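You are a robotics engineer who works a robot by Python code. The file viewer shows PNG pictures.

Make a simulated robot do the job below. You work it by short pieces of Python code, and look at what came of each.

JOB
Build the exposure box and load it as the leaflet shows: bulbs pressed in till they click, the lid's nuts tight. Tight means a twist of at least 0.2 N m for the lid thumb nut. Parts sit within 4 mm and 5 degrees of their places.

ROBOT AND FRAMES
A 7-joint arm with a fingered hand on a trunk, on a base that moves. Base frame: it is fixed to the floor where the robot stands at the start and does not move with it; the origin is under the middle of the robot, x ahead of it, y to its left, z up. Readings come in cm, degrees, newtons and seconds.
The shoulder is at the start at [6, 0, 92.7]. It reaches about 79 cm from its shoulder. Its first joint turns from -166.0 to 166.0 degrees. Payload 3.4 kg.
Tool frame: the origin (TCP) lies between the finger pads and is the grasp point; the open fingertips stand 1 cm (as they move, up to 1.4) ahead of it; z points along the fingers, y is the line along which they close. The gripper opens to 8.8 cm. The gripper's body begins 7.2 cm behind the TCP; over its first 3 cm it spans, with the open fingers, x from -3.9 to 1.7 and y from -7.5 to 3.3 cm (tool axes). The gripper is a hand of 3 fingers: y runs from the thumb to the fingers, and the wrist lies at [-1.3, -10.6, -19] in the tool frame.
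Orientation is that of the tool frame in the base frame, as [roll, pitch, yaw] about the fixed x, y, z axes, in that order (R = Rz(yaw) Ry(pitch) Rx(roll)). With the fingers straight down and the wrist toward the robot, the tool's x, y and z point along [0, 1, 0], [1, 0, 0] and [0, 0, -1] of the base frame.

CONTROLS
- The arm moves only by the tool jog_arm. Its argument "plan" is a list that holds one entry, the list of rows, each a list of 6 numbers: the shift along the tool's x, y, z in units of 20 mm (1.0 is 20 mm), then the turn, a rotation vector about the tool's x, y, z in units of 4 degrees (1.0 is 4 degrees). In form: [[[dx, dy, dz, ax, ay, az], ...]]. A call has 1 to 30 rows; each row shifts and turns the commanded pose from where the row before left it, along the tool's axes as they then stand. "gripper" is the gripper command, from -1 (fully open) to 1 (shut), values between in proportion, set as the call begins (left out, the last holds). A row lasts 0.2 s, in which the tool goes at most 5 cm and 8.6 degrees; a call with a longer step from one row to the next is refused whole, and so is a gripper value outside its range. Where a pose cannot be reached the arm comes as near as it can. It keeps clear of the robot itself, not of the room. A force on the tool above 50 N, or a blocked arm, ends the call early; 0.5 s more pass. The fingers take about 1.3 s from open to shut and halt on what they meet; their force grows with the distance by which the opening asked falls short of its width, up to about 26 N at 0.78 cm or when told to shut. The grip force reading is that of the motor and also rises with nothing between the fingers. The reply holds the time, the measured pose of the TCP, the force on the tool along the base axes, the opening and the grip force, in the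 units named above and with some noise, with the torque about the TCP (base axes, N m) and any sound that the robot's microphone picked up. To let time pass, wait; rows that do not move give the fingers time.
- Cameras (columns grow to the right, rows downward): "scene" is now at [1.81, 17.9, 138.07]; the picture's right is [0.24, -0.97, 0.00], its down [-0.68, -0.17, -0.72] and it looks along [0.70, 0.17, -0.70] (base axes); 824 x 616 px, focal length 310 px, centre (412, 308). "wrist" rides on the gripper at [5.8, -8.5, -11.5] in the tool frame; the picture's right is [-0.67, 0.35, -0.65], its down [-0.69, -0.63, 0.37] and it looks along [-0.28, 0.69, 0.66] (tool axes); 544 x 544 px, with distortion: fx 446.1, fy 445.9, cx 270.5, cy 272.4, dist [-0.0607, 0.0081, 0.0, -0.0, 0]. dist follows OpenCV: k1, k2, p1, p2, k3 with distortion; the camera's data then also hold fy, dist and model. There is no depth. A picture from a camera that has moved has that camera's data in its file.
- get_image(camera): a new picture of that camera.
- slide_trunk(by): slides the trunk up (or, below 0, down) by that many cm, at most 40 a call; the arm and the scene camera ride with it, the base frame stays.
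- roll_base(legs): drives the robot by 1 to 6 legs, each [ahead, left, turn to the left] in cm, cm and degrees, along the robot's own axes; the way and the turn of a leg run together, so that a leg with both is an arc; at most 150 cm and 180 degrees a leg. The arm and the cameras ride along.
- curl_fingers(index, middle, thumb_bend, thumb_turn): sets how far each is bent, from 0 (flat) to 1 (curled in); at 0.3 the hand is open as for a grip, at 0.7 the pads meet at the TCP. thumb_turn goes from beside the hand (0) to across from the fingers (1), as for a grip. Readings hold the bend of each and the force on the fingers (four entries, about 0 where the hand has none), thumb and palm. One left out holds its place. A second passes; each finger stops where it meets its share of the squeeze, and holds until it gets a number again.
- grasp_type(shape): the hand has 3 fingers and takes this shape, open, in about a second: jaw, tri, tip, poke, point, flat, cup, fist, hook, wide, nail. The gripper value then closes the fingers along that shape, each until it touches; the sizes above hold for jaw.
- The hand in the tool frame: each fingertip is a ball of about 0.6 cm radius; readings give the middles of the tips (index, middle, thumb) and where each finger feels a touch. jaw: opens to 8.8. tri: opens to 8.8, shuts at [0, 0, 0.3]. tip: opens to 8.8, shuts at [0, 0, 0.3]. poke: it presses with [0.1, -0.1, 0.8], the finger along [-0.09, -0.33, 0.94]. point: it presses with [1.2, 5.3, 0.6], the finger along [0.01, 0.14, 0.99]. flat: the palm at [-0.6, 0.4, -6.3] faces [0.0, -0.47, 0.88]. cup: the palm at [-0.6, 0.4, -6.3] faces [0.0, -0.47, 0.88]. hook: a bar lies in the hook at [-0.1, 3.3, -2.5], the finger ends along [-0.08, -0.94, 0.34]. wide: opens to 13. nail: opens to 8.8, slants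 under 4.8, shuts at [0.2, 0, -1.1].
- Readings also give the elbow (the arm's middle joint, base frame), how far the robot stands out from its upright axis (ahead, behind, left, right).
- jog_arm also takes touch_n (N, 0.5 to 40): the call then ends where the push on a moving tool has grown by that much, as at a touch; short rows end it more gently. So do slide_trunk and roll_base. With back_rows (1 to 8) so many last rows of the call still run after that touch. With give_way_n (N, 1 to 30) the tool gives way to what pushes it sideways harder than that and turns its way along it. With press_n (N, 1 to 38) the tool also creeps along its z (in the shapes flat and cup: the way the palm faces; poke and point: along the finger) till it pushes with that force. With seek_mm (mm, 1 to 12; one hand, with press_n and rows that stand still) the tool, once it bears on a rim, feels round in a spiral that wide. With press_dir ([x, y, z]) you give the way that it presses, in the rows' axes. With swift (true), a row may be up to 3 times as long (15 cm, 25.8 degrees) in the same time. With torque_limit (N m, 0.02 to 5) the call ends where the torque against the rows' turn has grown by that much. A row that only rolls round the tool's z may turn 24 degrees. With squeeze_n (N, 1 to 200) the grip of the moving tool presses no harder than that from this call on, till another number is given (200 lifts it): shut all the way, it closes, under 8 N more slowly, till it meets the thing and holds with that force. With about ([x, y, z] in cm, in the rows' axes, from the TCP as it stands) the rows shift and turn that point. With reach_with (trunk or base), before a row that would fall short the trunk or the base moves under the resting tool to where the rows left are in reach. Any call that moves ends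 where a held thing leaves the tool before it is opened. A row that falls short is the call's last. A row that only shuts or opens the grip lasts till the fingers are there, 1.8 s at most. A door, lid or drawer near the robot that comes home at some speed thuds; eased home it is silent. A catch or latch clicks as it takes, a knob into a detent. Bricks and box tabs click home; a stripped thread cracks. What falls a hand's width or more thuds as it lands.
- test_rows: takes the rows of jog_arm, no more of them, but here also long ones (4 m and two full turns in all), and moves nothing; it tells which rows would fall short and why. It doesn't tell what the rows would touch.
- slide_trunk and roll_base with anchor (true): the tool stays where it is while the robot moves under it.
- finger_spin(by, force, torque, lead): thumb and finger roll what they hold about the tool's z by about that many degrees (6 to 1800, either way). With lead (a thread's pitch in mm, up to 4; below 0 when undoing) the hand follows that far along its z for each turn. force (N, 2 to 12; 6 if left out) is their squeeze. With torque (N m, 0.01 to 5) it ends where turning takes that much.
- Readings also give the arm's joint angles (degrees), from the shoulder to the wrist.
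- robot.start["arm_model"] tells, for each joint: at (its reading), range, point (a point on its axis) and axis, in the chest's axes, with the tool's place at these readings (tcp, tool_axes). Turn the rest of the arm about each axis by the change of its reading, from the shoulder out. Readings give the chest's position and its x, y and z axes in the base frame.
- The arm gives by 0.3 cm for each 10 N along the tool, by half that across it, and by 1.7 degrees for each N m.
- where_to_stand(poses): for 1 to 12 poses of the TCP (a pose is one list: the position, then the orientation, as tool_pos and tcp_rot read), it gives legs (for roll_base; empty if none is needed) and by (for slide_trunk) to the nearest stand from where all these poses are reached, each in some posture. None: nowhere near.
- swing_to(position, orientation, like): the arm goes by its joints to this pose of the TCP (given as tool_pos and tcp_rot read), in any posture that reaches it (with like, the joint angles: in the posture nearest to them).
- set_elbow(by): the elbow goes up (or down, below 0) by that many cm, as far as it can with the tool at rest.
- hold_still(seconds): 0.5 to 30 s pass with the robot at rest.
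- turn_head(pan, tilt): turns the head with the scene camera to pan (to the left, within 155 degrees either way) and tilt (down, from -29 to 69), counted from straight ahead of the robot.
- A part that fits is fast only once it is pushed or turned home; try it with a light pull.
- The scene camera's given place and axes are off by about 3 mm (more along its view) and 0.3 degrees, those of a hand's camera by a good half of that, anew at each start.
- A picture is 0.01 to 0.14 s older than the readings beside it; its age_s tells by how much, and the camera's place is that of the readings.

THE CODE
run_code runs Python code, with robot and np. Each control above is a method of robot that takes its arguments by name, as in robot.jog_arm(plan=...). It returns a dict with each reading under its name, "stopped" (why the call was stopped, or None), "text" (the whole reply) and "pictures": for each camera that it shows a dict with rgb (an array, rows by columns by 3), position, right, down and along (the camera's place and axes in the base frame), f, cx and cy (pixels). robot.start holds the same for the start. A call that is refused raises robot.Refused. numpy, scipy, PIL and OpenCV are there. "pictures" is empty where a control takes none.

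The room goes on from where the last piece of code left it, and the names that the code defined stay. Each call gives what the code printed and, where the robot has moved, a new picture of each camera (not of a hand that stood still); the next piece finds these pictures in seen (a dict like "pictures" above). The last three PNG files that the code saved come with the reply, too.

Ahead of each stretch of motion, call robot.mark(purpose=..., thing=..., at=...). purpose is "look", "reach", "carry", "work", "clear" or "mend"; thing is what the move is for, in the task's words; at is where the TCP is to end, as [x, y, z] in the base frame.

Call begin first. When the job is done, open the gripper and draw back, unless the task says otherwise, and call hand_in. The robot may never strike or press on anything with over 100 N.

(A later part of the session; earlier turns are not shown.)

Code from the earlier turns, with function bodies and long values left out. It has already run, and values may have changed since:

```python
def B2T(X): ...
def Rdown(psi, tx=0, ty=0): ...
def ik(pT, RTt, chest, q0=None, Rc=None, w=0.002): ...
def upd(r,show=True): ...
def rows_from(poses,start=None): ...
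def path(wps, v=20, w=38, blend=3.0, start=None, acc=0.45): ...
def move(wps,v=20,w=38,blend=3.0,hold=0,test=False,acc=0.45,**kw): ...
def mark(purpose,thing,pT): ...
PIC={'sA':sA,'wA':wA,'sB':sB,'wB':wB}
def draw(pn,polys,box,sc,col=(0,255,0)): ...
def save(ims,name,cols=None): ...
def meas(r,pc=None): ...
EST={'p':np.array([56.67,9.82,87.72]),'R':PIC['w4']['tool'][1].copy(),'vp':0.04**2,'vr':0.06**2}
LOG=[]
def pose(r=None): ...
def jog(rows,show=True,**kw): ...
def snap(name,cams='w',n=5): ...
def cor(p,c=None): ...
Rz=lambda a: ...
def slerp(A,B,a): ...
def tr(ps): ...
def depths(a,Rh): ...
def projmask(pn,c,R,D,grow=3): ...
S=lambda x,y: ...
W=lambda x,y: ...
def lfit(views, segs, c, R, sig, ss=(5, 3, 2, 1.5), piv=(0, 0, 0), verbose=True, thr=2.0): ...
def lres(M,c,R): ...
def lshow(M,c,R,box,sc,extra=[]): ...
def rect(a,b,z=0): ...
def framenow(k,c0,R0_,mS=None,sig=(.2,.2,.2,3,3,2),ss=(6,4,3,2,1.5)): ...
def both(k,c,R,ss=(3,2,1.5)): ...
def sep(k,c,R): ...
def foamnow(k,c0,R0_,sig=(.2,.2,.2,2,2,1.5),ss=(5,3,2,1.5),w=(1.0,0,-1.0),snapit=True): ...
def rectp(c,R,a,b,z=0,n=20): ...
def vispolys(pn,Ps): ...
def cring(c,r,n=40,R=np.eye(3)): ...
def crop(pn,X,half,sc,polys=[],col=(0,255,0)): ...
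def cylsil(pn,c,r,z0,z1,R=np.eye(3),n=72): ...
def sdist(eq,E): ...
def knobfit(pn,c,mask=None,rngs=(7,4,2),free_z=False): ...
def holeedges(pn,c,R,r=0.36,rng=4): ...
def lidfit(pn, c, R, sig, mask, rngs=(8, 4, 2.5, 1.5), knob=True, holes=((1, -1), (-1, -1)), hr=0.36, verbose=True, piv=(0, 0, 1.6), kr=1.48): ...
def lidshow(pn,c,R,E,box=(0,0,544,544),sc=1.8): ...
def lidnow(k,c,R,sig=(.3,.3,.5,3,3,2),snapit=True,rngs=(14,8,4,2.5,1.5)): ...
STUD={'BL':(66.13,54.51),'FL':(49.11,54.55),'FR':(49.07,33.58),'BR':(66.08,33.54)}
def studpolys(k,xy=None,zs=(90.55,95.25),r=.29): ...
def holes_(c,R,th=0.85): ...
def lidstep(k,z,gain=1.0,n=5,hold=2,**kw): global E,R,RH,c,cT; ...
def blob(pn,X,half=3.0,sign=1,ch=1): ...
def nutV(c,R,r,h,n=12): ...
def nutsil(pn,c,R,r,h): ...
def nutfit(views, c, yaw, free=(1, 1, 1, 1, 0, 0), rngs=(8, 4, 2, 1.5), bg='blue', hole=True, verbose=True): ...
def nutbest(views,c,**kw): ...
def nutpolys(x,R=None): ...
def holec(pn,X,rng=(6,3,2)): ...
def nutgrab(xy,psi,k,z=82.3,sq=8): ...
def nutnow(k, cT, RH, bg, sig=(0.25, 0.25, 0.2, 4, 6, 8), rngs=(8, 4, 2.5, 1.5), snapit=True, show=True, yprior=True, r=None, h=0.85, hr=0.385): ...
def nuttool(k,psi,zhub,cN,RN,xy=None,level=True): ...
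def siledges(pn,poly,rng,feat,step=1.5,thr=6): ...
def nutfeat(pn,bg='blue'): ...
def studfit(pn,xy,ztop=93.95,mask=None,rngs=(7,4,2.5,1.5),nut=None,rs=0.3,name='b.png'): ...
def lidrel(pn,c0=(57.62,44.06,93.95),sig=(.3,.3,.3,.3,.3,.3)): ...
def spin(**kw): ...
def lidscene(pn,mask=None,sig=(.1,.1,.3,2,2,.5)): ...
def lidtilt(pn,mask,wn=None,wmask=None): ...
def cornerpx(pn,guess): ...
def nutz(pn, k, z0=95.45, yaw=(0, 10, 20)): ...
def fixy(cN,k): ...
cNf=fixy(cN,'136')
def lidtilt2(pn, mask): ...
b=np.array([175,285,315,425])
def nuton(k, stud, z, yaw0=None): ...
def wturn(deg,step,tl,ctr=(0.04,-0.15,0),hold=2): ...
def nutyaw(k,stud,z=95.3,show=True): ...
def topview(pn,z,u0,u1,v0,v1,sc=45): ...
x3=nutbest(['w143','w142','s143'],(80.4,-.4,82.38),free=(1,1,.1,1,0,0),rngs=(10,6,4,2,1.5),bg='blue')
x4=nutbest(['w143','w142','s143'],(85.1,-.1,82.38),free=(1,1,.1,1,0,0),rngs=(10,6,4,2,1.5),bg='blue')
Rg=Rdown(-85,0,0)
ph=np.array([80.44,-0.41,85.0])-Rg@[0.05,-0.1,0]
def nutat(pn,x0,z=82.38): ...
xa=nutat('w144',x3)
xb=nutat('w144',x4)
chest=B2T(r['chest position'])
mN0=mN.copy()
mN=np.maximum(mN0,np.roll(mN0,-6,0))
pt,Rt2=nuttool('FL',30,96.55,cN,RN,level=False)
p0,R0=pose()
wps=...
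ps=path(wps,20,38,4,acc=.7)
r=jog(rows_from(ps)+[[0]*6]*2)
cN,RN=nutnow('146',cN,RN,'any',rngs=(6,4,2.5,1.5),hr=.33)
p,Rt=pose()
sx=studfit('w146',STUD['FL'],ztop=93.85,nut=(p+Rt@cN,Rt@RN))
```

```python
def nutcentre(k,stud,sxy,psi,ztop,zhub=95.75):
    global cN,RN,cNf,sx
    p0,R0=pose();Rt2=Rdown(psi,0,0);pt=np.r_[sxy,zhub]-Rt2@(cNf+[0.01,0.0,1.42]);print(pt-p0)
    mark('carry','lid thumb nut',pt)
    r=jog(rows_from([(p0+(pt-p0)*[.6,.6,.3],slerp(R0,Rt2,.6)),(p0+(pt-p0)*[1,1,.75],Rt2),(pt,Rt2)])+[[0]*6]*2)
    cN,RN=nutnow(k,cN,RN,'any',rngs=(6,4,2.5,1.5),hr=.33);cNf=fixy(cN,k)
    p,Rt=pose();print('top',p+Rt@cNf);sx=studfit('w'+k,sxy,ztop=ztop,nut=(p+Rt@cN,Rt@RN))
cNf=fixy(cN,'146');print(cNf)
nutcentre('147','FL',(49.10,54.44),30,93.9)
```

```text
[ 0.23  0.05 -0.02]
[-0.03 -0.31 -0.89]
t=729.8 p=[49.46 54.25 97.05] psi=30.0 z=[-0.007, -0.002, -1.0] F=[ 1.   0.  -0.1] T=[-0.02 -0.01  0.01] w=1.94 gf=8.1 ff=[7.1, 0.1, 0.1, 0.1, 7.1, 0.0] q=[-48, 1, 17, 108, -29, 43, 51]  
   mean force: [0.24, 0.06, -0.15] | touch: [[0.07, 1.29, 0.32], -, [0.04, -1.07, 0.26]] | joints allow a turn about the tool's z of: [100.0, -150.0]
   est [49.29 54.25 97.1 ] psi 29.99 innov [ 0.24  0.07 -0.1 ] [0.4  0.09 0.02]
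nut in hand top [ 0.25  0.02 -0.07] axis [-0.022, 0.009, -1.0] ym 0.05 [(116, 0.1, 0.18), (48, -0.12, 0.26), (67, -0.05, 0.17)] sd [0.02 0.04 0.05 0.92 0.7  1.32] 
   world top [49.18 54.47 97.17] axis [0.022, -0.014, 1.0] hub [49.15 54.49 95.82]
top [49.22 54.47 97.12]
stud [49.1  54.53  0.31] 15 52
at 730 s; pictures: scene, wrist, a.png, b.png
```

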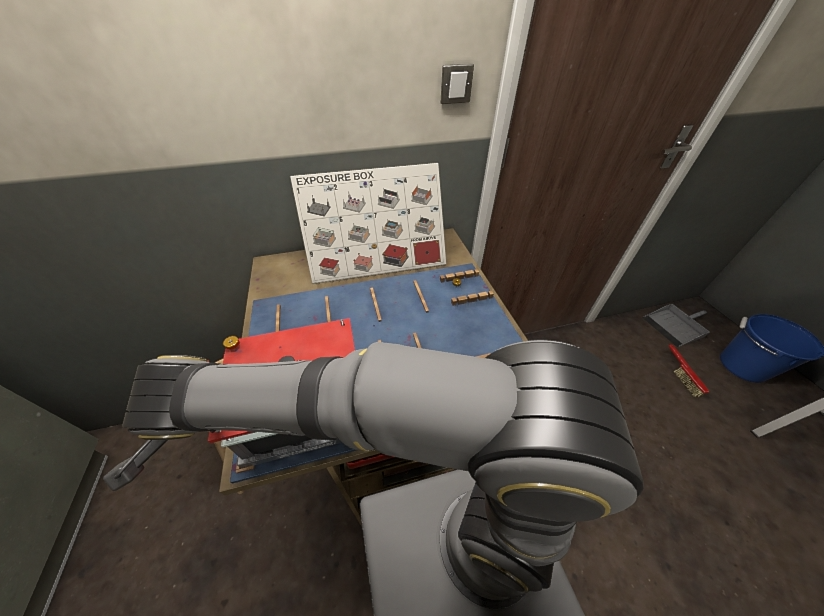

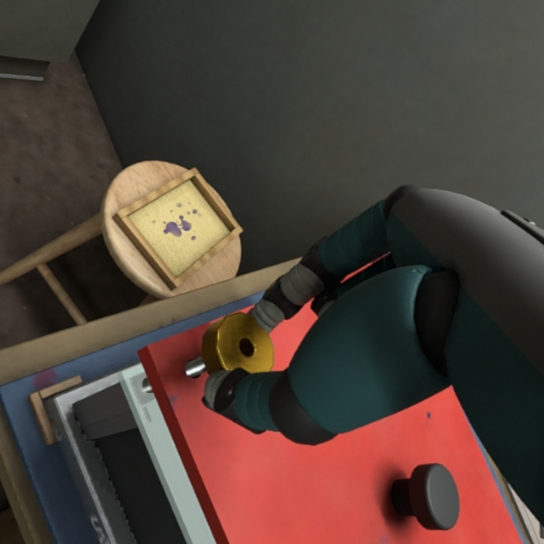

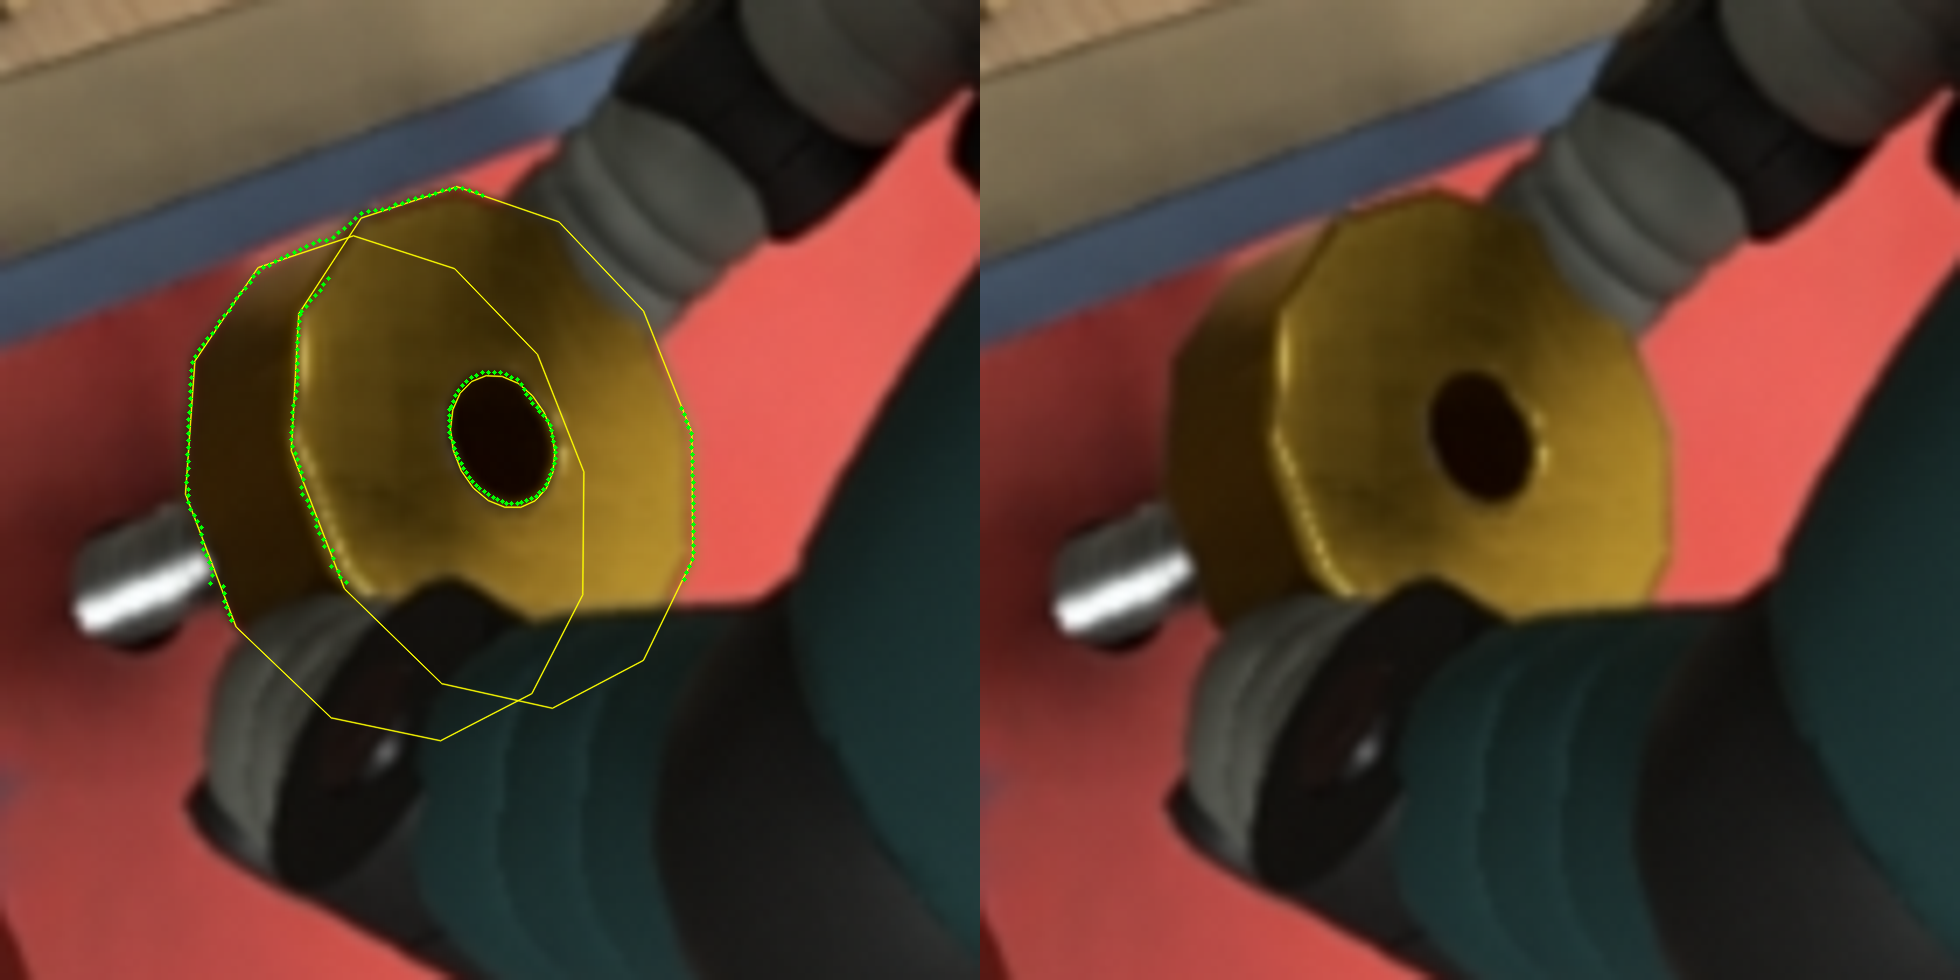

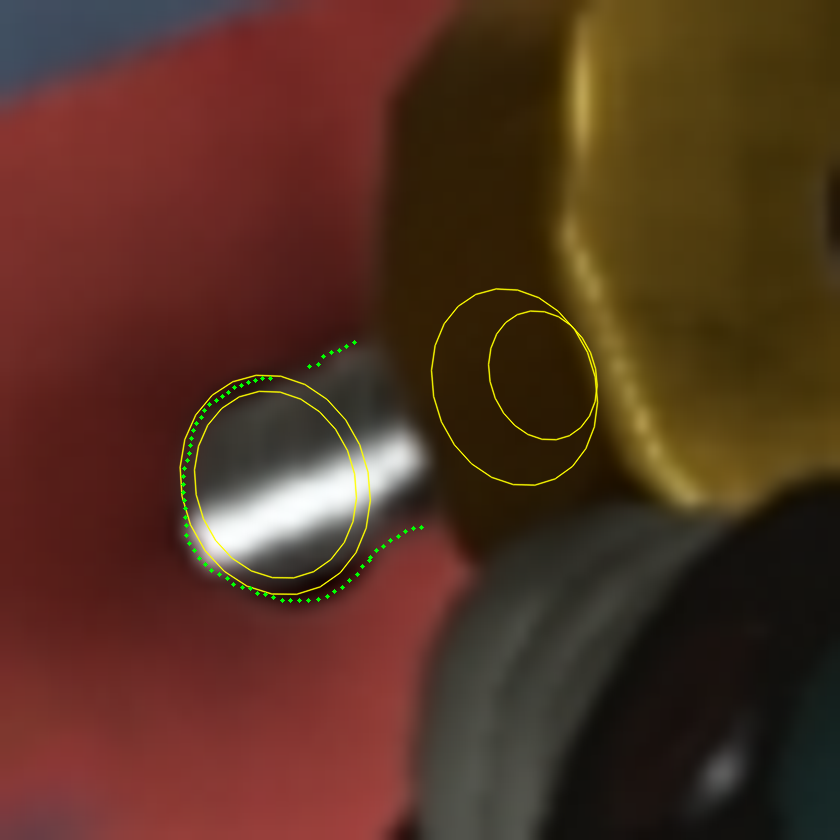

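```python
def nutdown(k,du,dv):
    p0,R0=pose();mark('carry','lid thumb nut',p0+[du,dv,-1.5])
    r=jog(rows_from([(p0+[du,dv,-h],R0) for h in (.08,.2,.32,.44,.58,.76,.96,1.14,1.3,1.42,1.54,1.66,1.78)]),touch_n=2)
    nutnow(k,cN,RN,'any',rngs=(6,4,2.5,1.5),hr=.33);print(r['fingertips']);return r
r=nutdown('148',-.11,.045)
```

```text
t=732.7 p=[49.19 54.3  95.73] psi=30.0 z=[-0.007, -0.002, -1.0] F=[0.  1.6 0.4] T=[-0.01  0.01  0.02] w=2.11 gf=8.2 ff=[8.1, 0.1, 0.0, 0.0, 7.6, 0.1] q=[-48, 2, 17, 110, -31, 41, 53] 
   STOP: stopped in row 12: the force on the tool changed by as much as was asked; the commanded pose now lies on the row's line, as far along as the tool got 
   touch: [[-0.01, 1.22, 0.39], -, [0.08, -1.18, 0.28]] | joints allow a turn about the tool's z of: [100.0, -20.0] | stopped in row 12: the force on the tool changed by as much as was asked; the commanded pose now lies on the row's line, as far along as the tool got
   est [49.22 54.36 95.72] psi 30.00 innov [0.03 0.07 0.4 ] [ 0.25  0.02 -0.01]
nut in hand top [ 0.22 -0.03 -0.02] axis [-0.031, -0.035, -0.999] ym 0.01 [(96, 0.05, 0.2), (48, -0.07, 0.22), (61, -0.01, 0.1)] sd [0.02 0.04 0.05 0.97 0.71 1.45] 
   world top [49.09 54.54 95.74] axis [-0.008, -0.041, 0.999] hub [49.1  54.59 94.39]
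[[0.12, 1.57, 0.36], [-0.67, -0.14, -5.0], [0.01, -1.56, 0.27]]
at 733 s; pictures: scene, wrist, a.png
```

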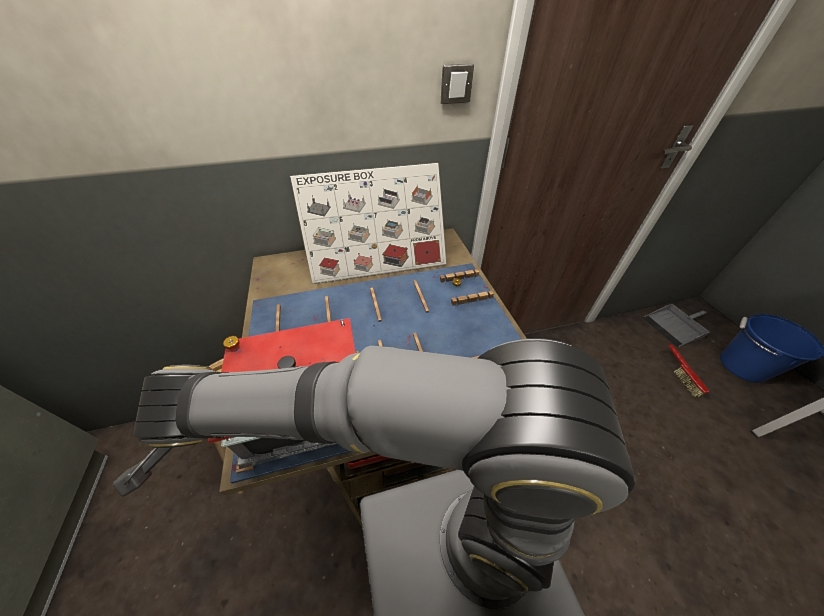

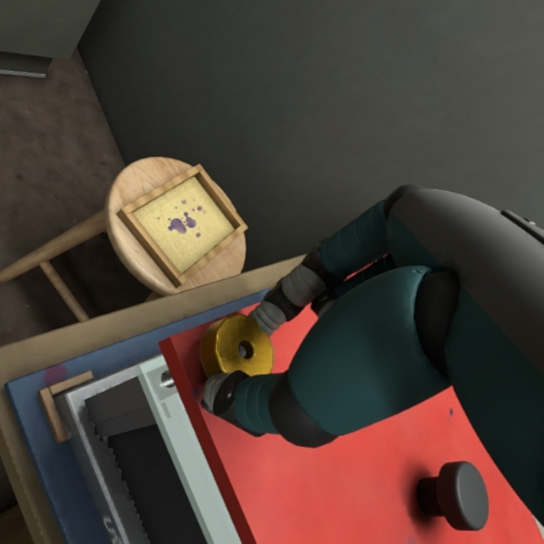

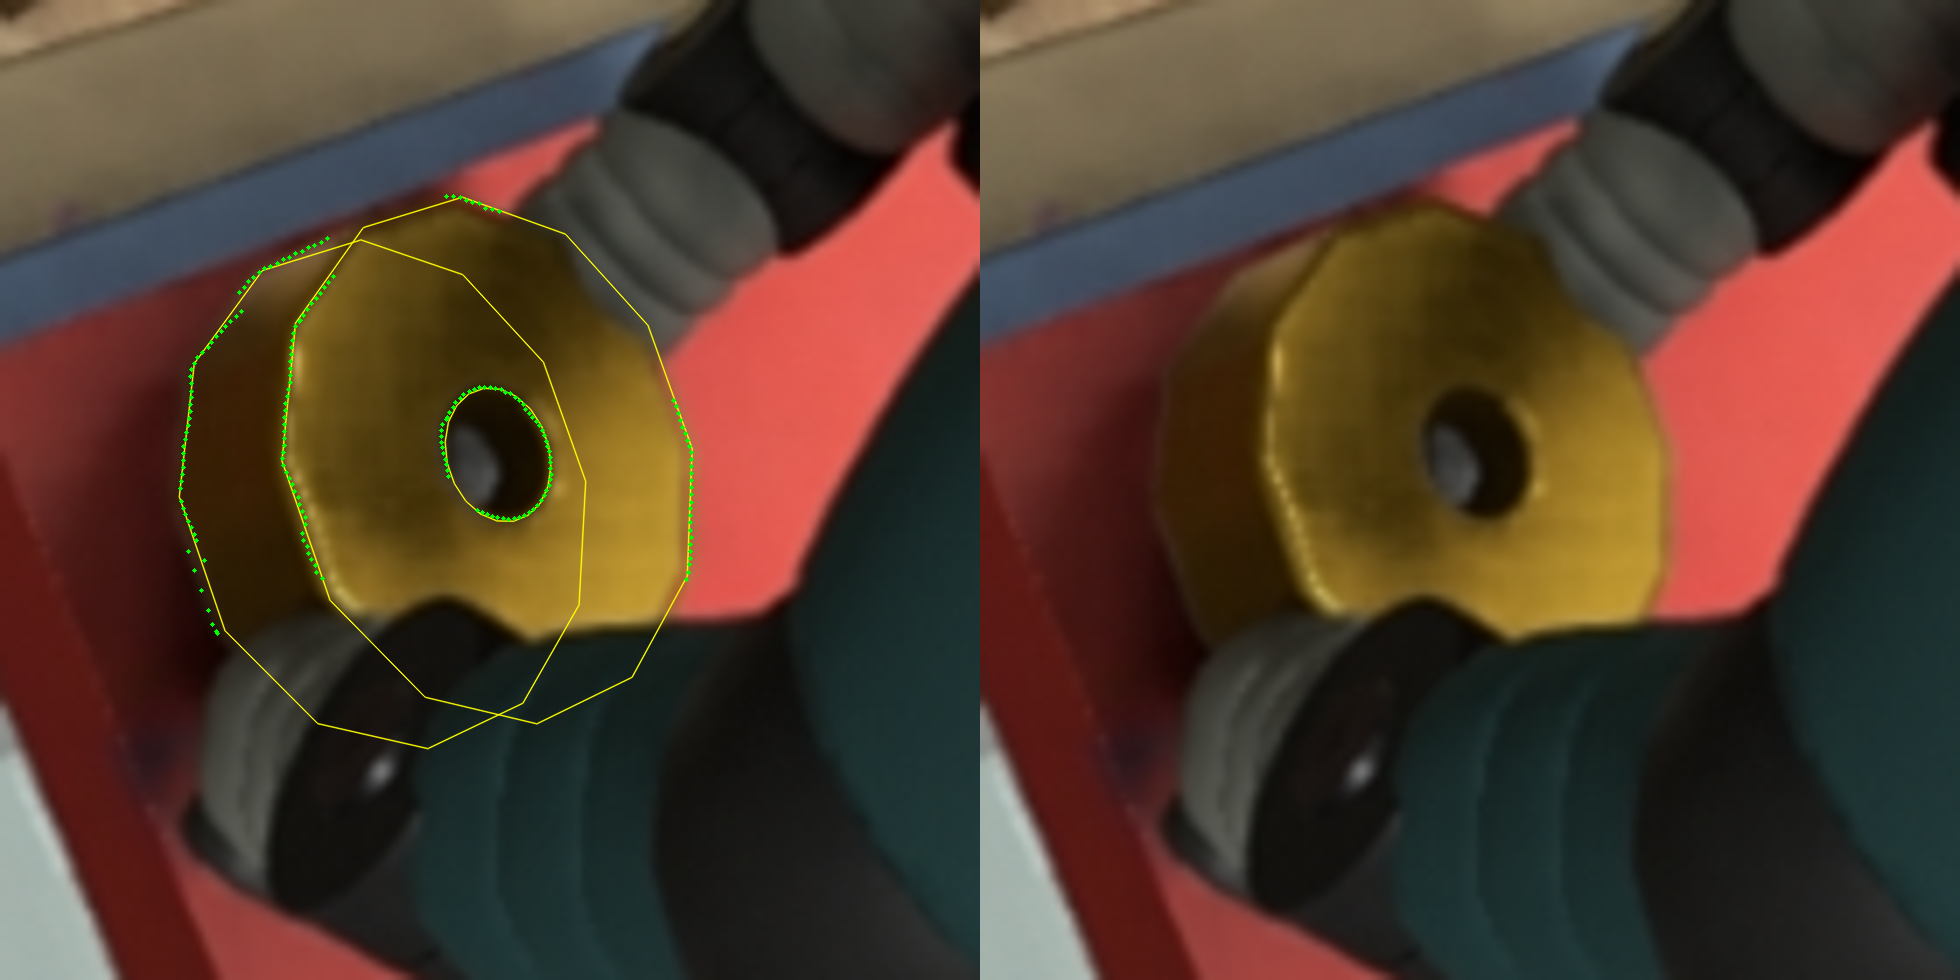

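```python
p0,R0=pose();mark('work','lid thumb nut',p0+[0,0,-.45])
r=jog([[0.06,0.02,0.03,0,0,0]])
r=spin(by=1200,lead=1.15,force=6)
print(r['stopped'])
snap('149','ws',3)
save([draw('w148',[],b,7),draw('w149',[],b,7)],'a.png')
save([draw('w148',[],np.array([60,280,480,544]),2.3),draw('w149',[],np.array([60,280,480,544]),2.3)],'b.png')
```

```text
t=732.9 p=[49.19 54.3  95.73] psi=30.0 z=[-0.007, -0.002, -1.0] F=[ 0.   1.6 -1. ] T=[0.01 0.01 0.02] w=2.11 gf=7.9 ff=[8.0, 0.0, 0.0, 0.0, 7.7, 0.0] q=[-48, 2, 17, 110, -31, 41, 53]  
   touch: [[0.0, 1.15, 0.29], -, [0.07, -1.17, 0.34]] | joints allow a turn about the tool's z of: [100.0, -20.0]
   est [49.2  54.42 95.7 ] psi 30.00 innov [ 0.03 -0.12  0.06] [-0.  0.  0.]
t=792.2 p=[49.25 54.31 95.5 ] psi=30.0 z=[-0.007, -0.002, -1.0] F=[0.  0.4 0.5] T=[0.   0.01 0.  ] w=2.64 gf=0.1 ff=[0.0, 0.1, 0.0, 0.0, 0.0, 0.1] q=[-48, 2, 17, 110, -32, 41, 54]  
   fingers rolled: 1201.0 | strokes: 30
['contact_force: [-0.1, 0.4, 0.5]', 'ft_torque: [0.0, 0.01, 0.0]', 'grip_width: 2.64', 'gripper_force: 0.1', 'finger forces: [0.0, 0.1, 0.0, 0.0, 0.0, 0.1]', 'fingertips: [[0.77, 1.76, 0.29], [-0.71, -0.21, -4.35], [-0.57, -1.88, 0.31]]', 'fingers rolled: 1201.0', 'strokes: 30']
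None
at 792 s; pictures: scene, wrist, a.png, b.png
```

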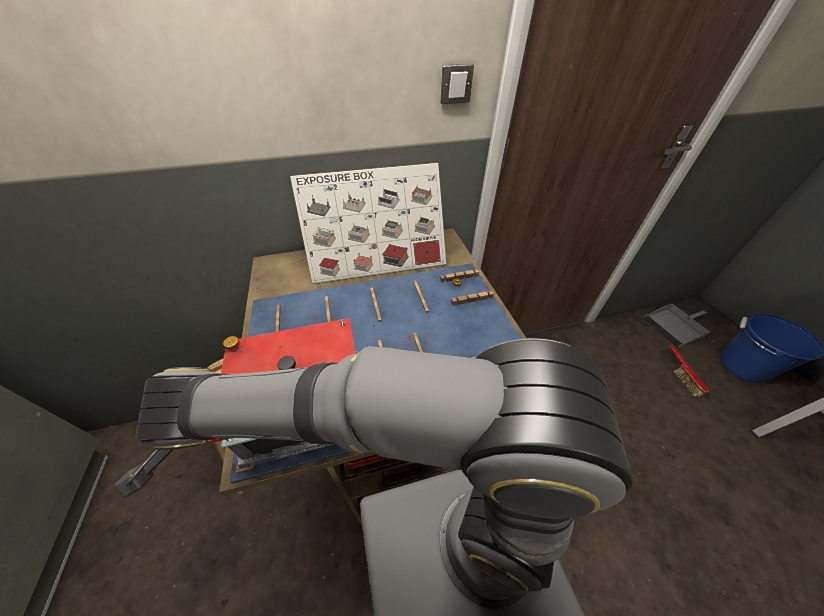

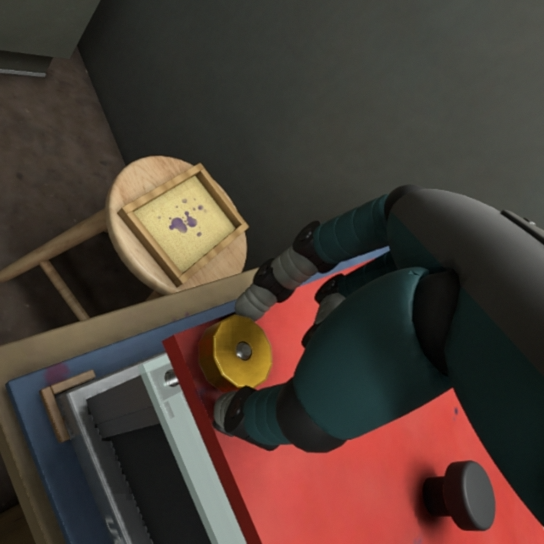

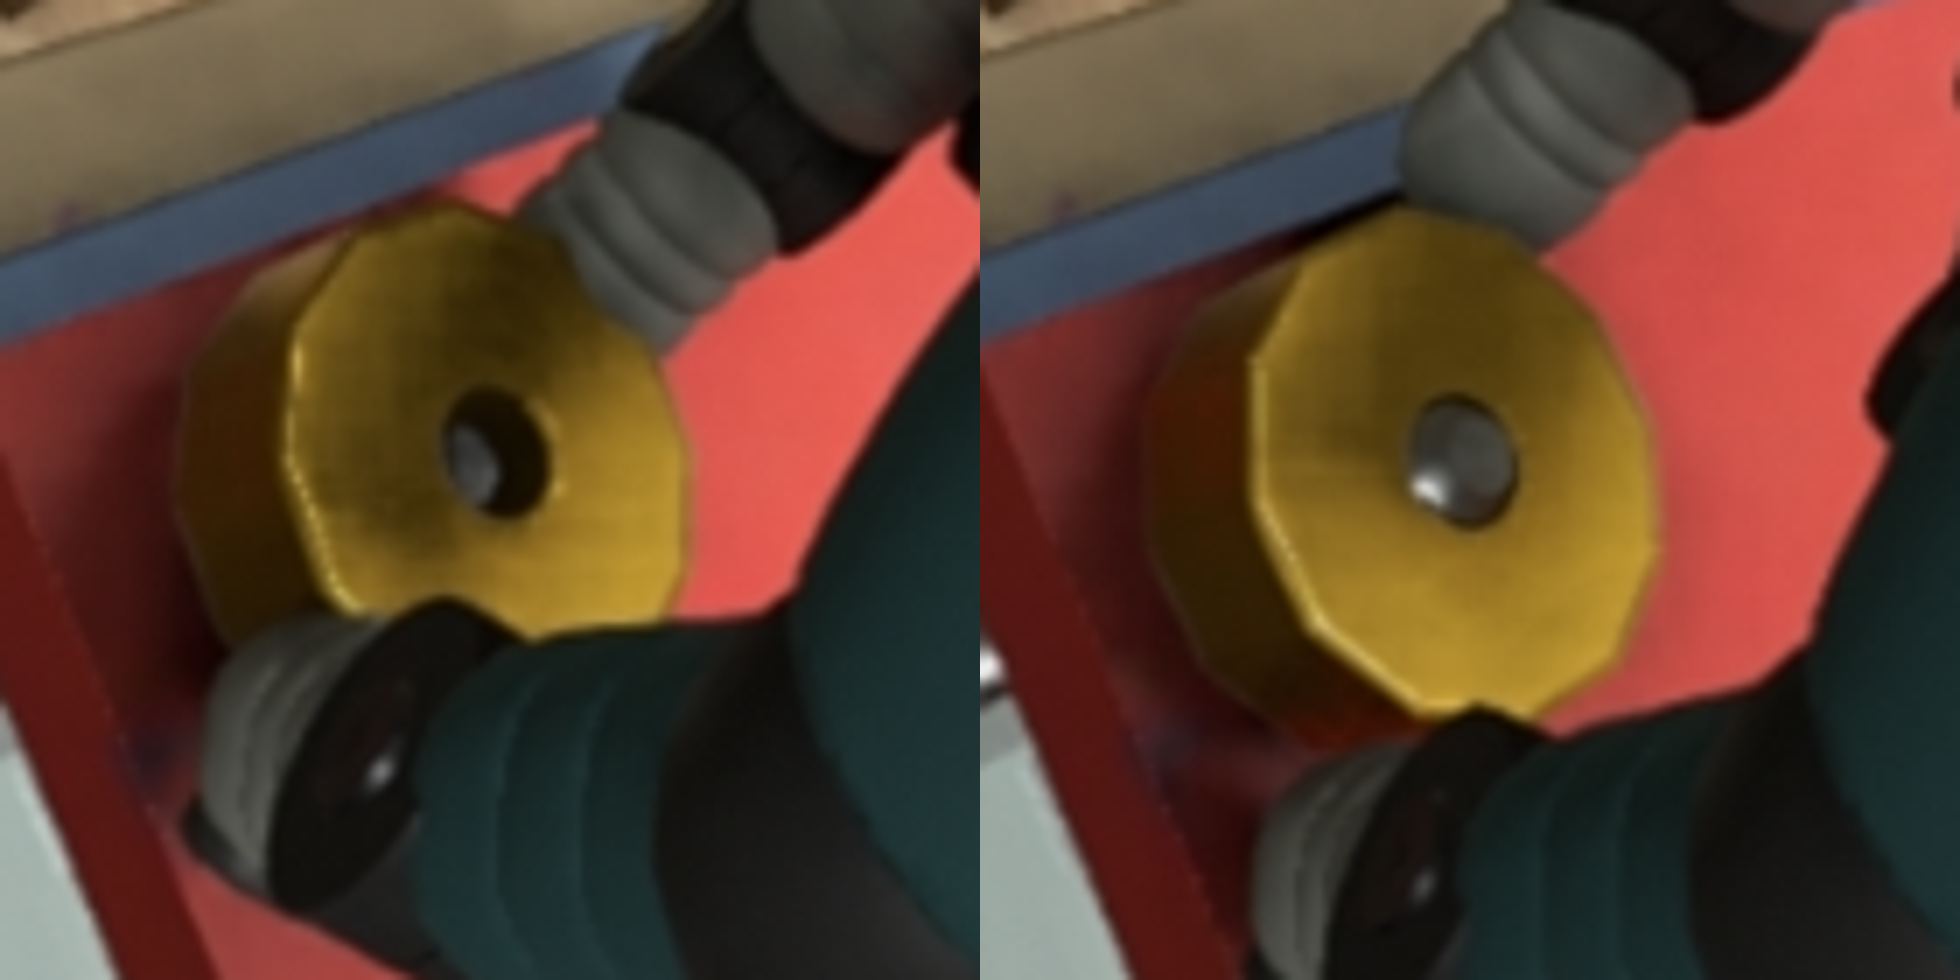

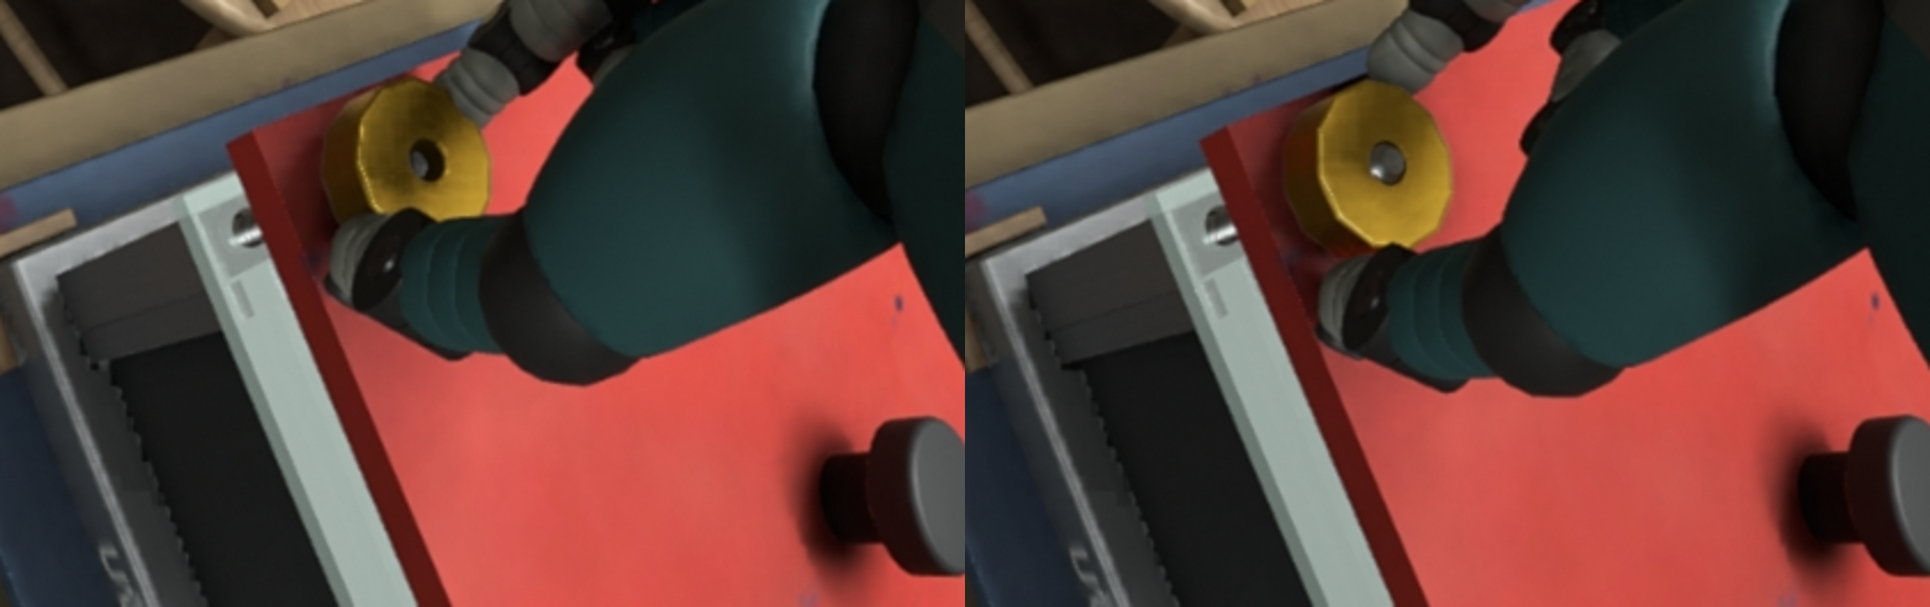

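```python
xn=nuton('149','FL',95.33)
p0,R0=pose();pt=np.r_[xn[:2],95.33]-R0@[0.06,-0.08,-0.1];print(pt-p0)
mark('work','lid thumb nut',pt)
r=jog(rows_from([((p0+pt)/2,R0),(pt,R0)]))
r=spin(by=200,force=7)
print(r['stopped'])
snap('150','ws',3)
xn=nuton('150','FL',95.3)
save([draw('w149',[],b,7),draw('w150',[],b,7)],'b.png')
```

```text
nut [49.29 54.6  18.28] 0.46 in tool [0.11 0.17 0.36]
[ 0.19  0.16 -0.47]
t=793.1 p=[49.35 54.63 94.84] psi=30.0 z=[-0.005, -0.003, -1.0] F=[ 0.6 -0.5  2.5] T=[ 0.03 -0.02  0.  ] w=2.83 gf=0.0 ff=[1.9, 0.0, 0.0, 0.0, 0.2, 0.0] q=[-48, 2, 17, 110, -32, 40, 54]  
   touch: [[0.3, 2.16, 0.96], -, -] | joints allow a turn about the tool's z of: [110.0, -20.0]
   est [49.37 54.57 95.12] psi 30.01 innov [-0.06 -0.04 -0.32] [-0.14 -0.03 -0.04]
t=800.3 p=[49.16 54.97 94.9 ] psi=30.7 z=[-0.008, 0.003, -1.0] F=[-2.6  7.2 -0.6] T=[0.11 0.04 0.17] w=3.21 gf=0.1 ff=[7.7, 0.1, 0.0, 0.0, 0.0, 0.0] q=[-48, 3, 17, 110, -32, 40, 54] 
   STOP: it turns too hard, or the strokes slip, at about 0.34 N m 
   mean force: [-0.05, -0.58, 2.71] | touch: [[-0.22, 2.28, 1.06], -, -] | fingers rolled: 52.0 | strokes: 2 | stopped: it turns too hard, or the strokes slip, at about 0.34 N m
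['contact_force: [-4.4, 6.3, -0.6]', 'mean force: [-0.05, -0.58, 2.71]', 'ft_torque: [0.09, 0.07, 0.17]', 'grip_width: 3.21', 'gripper_force: 0.1', 'finger forces: [7.7, 0.1, 0.0, 0.0, 0.0, 0.0]', 'fingertips: [[0.21, 2.17, 0.39], [-0.69, -0.29, -4.27], [0.02, -2.31, 0.19]]', 'touch: [[-0.22, 2.28, 1.06], -, -]', 'fingers rolled: 52.0', 'strokes: 2', 'stopped: it turns too hard, or the strokes slip, at about 0.34 N m']
it turns too hard, or the strokes slip, at about 0.34 N m
nut [49.02 54.49 18.98] 0.45 in tool [-0.32 -0.33 -0.43]
at 800 s; pictures: scene, wrist, a.png, b.png
```

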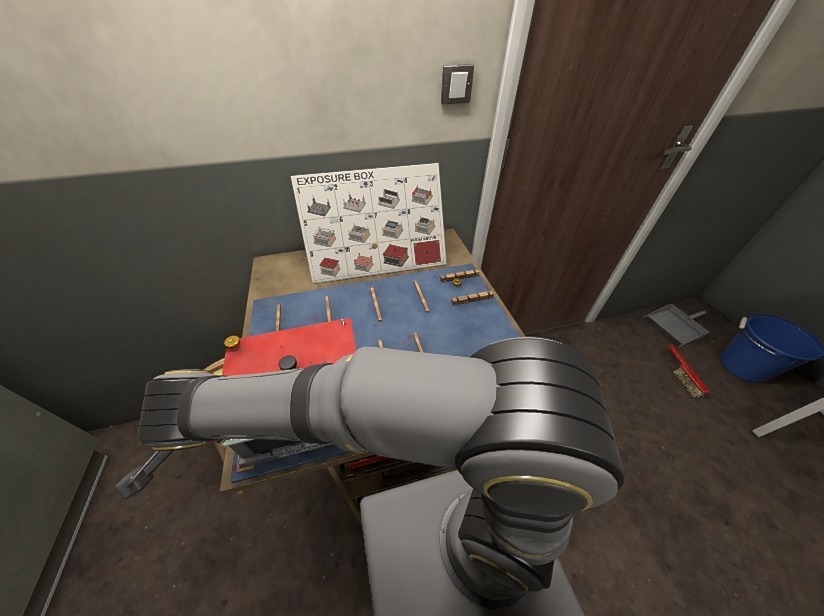

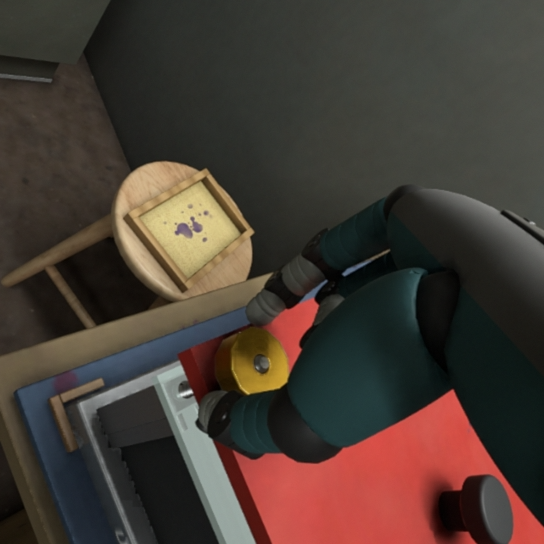

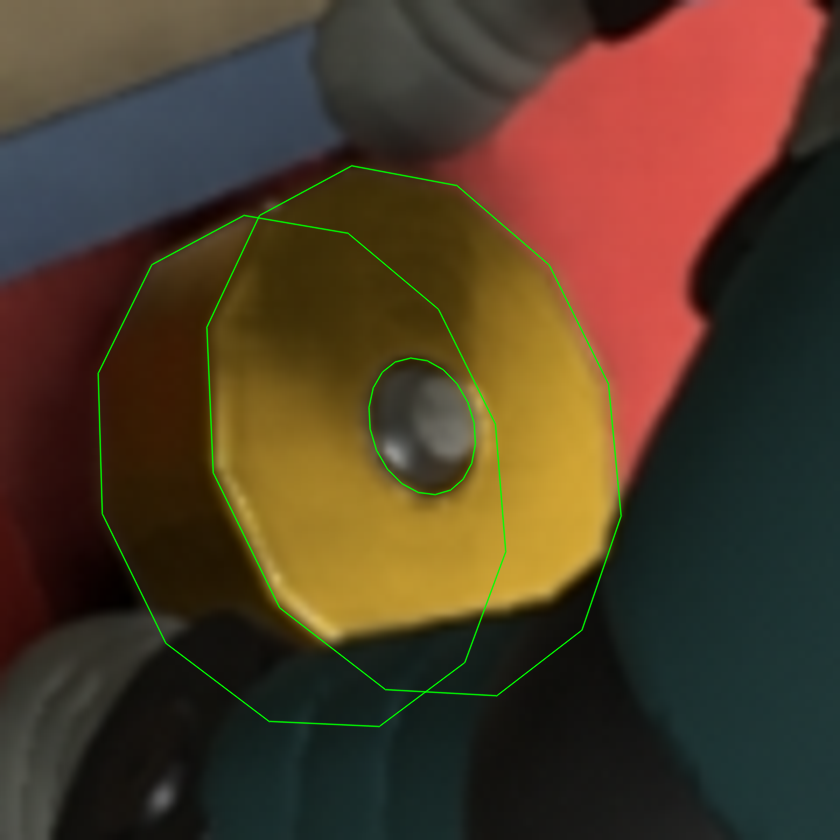

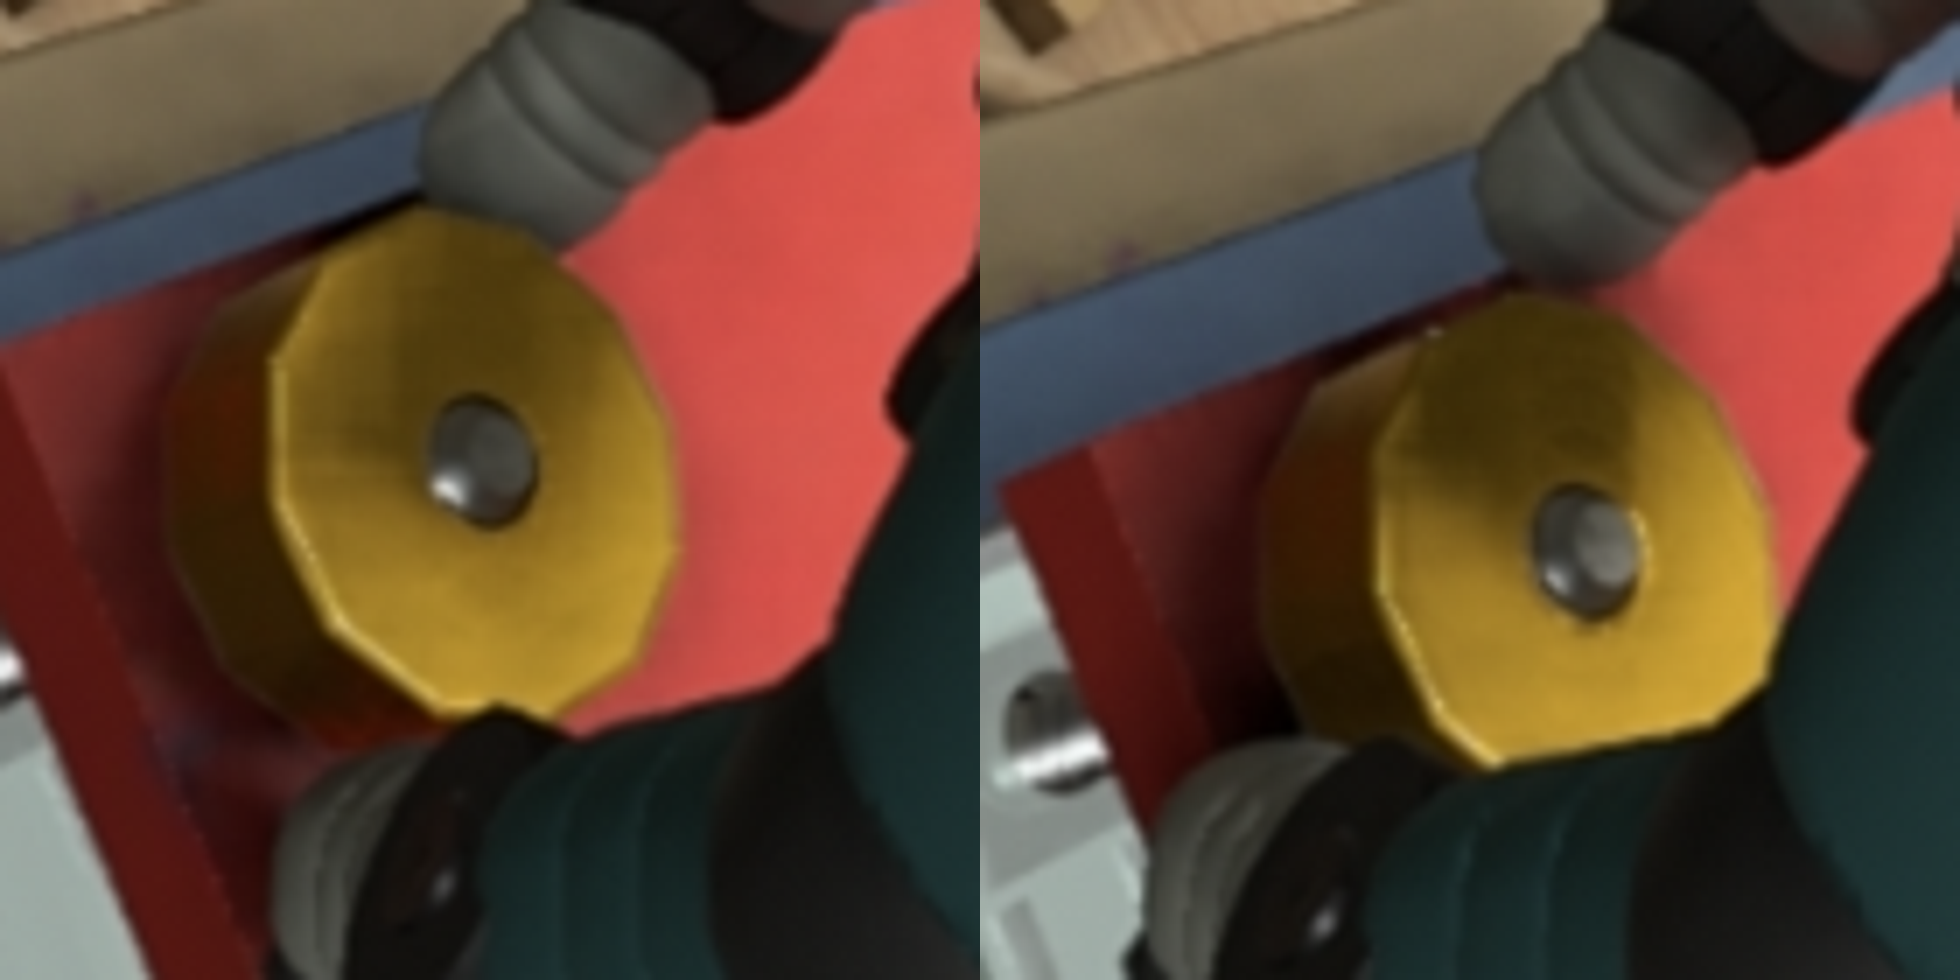

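```python
def other(r,show=True):
    mp,mR=meas(r);LOG.append({k:v for k,v in r.items() if k!='pictures'})
    EST.update(p=mp,R=mR,vp=0.06**2,vr=0.08**2);return upd(r,show)
p0,R0=pose();mark('mend','lid thumb nut',p0+[0,-.3,.35])
r=jog([[0,0,-0.08,0,0,0],[0,0,-0.09,0,0,0],[0]*6,[0]*6])
other(robot.hold_still(seconds=0.5),False) if False else None
EST.update(p=meas(r)[0],R=meas(r)[1])
snap('151','ws',3)
save([crop(k,(60,43,90),75,6) for k in ('s144','s149','s151')],'a.png',2)
print(r['fingertips'])
```

```text
t=801.4 p=[49.43 54.41 95.17] psi=29.9 z=[-0.005, -0.003, -1.0] F=[-0.6  0.2  0.2] T=[-0.02  0.01 -0.01] w=2.85 gf=0.1 ff=[0.0, 0.1, 0.0, 0.1, 0.0, 0.1] q=[-48, 2, 17, 110, -32, 41, 54]  
   mean force: [0.09, -0.33, -0.08] | joints allow a turn about the tool's z of: [110.0, -20.0]
   est [49.39 54.44 95.15] psi 29.96 innov [ 0.25 -0.5  -0.07] [ 0.01 -0.33  0.73]
[[0.02, 2.09, 0.33], [-0.68, -0.27, -4.0], [0.02, -2.18, 0.26]]
at 801 s; pictures: scene, wrist, a.png
```

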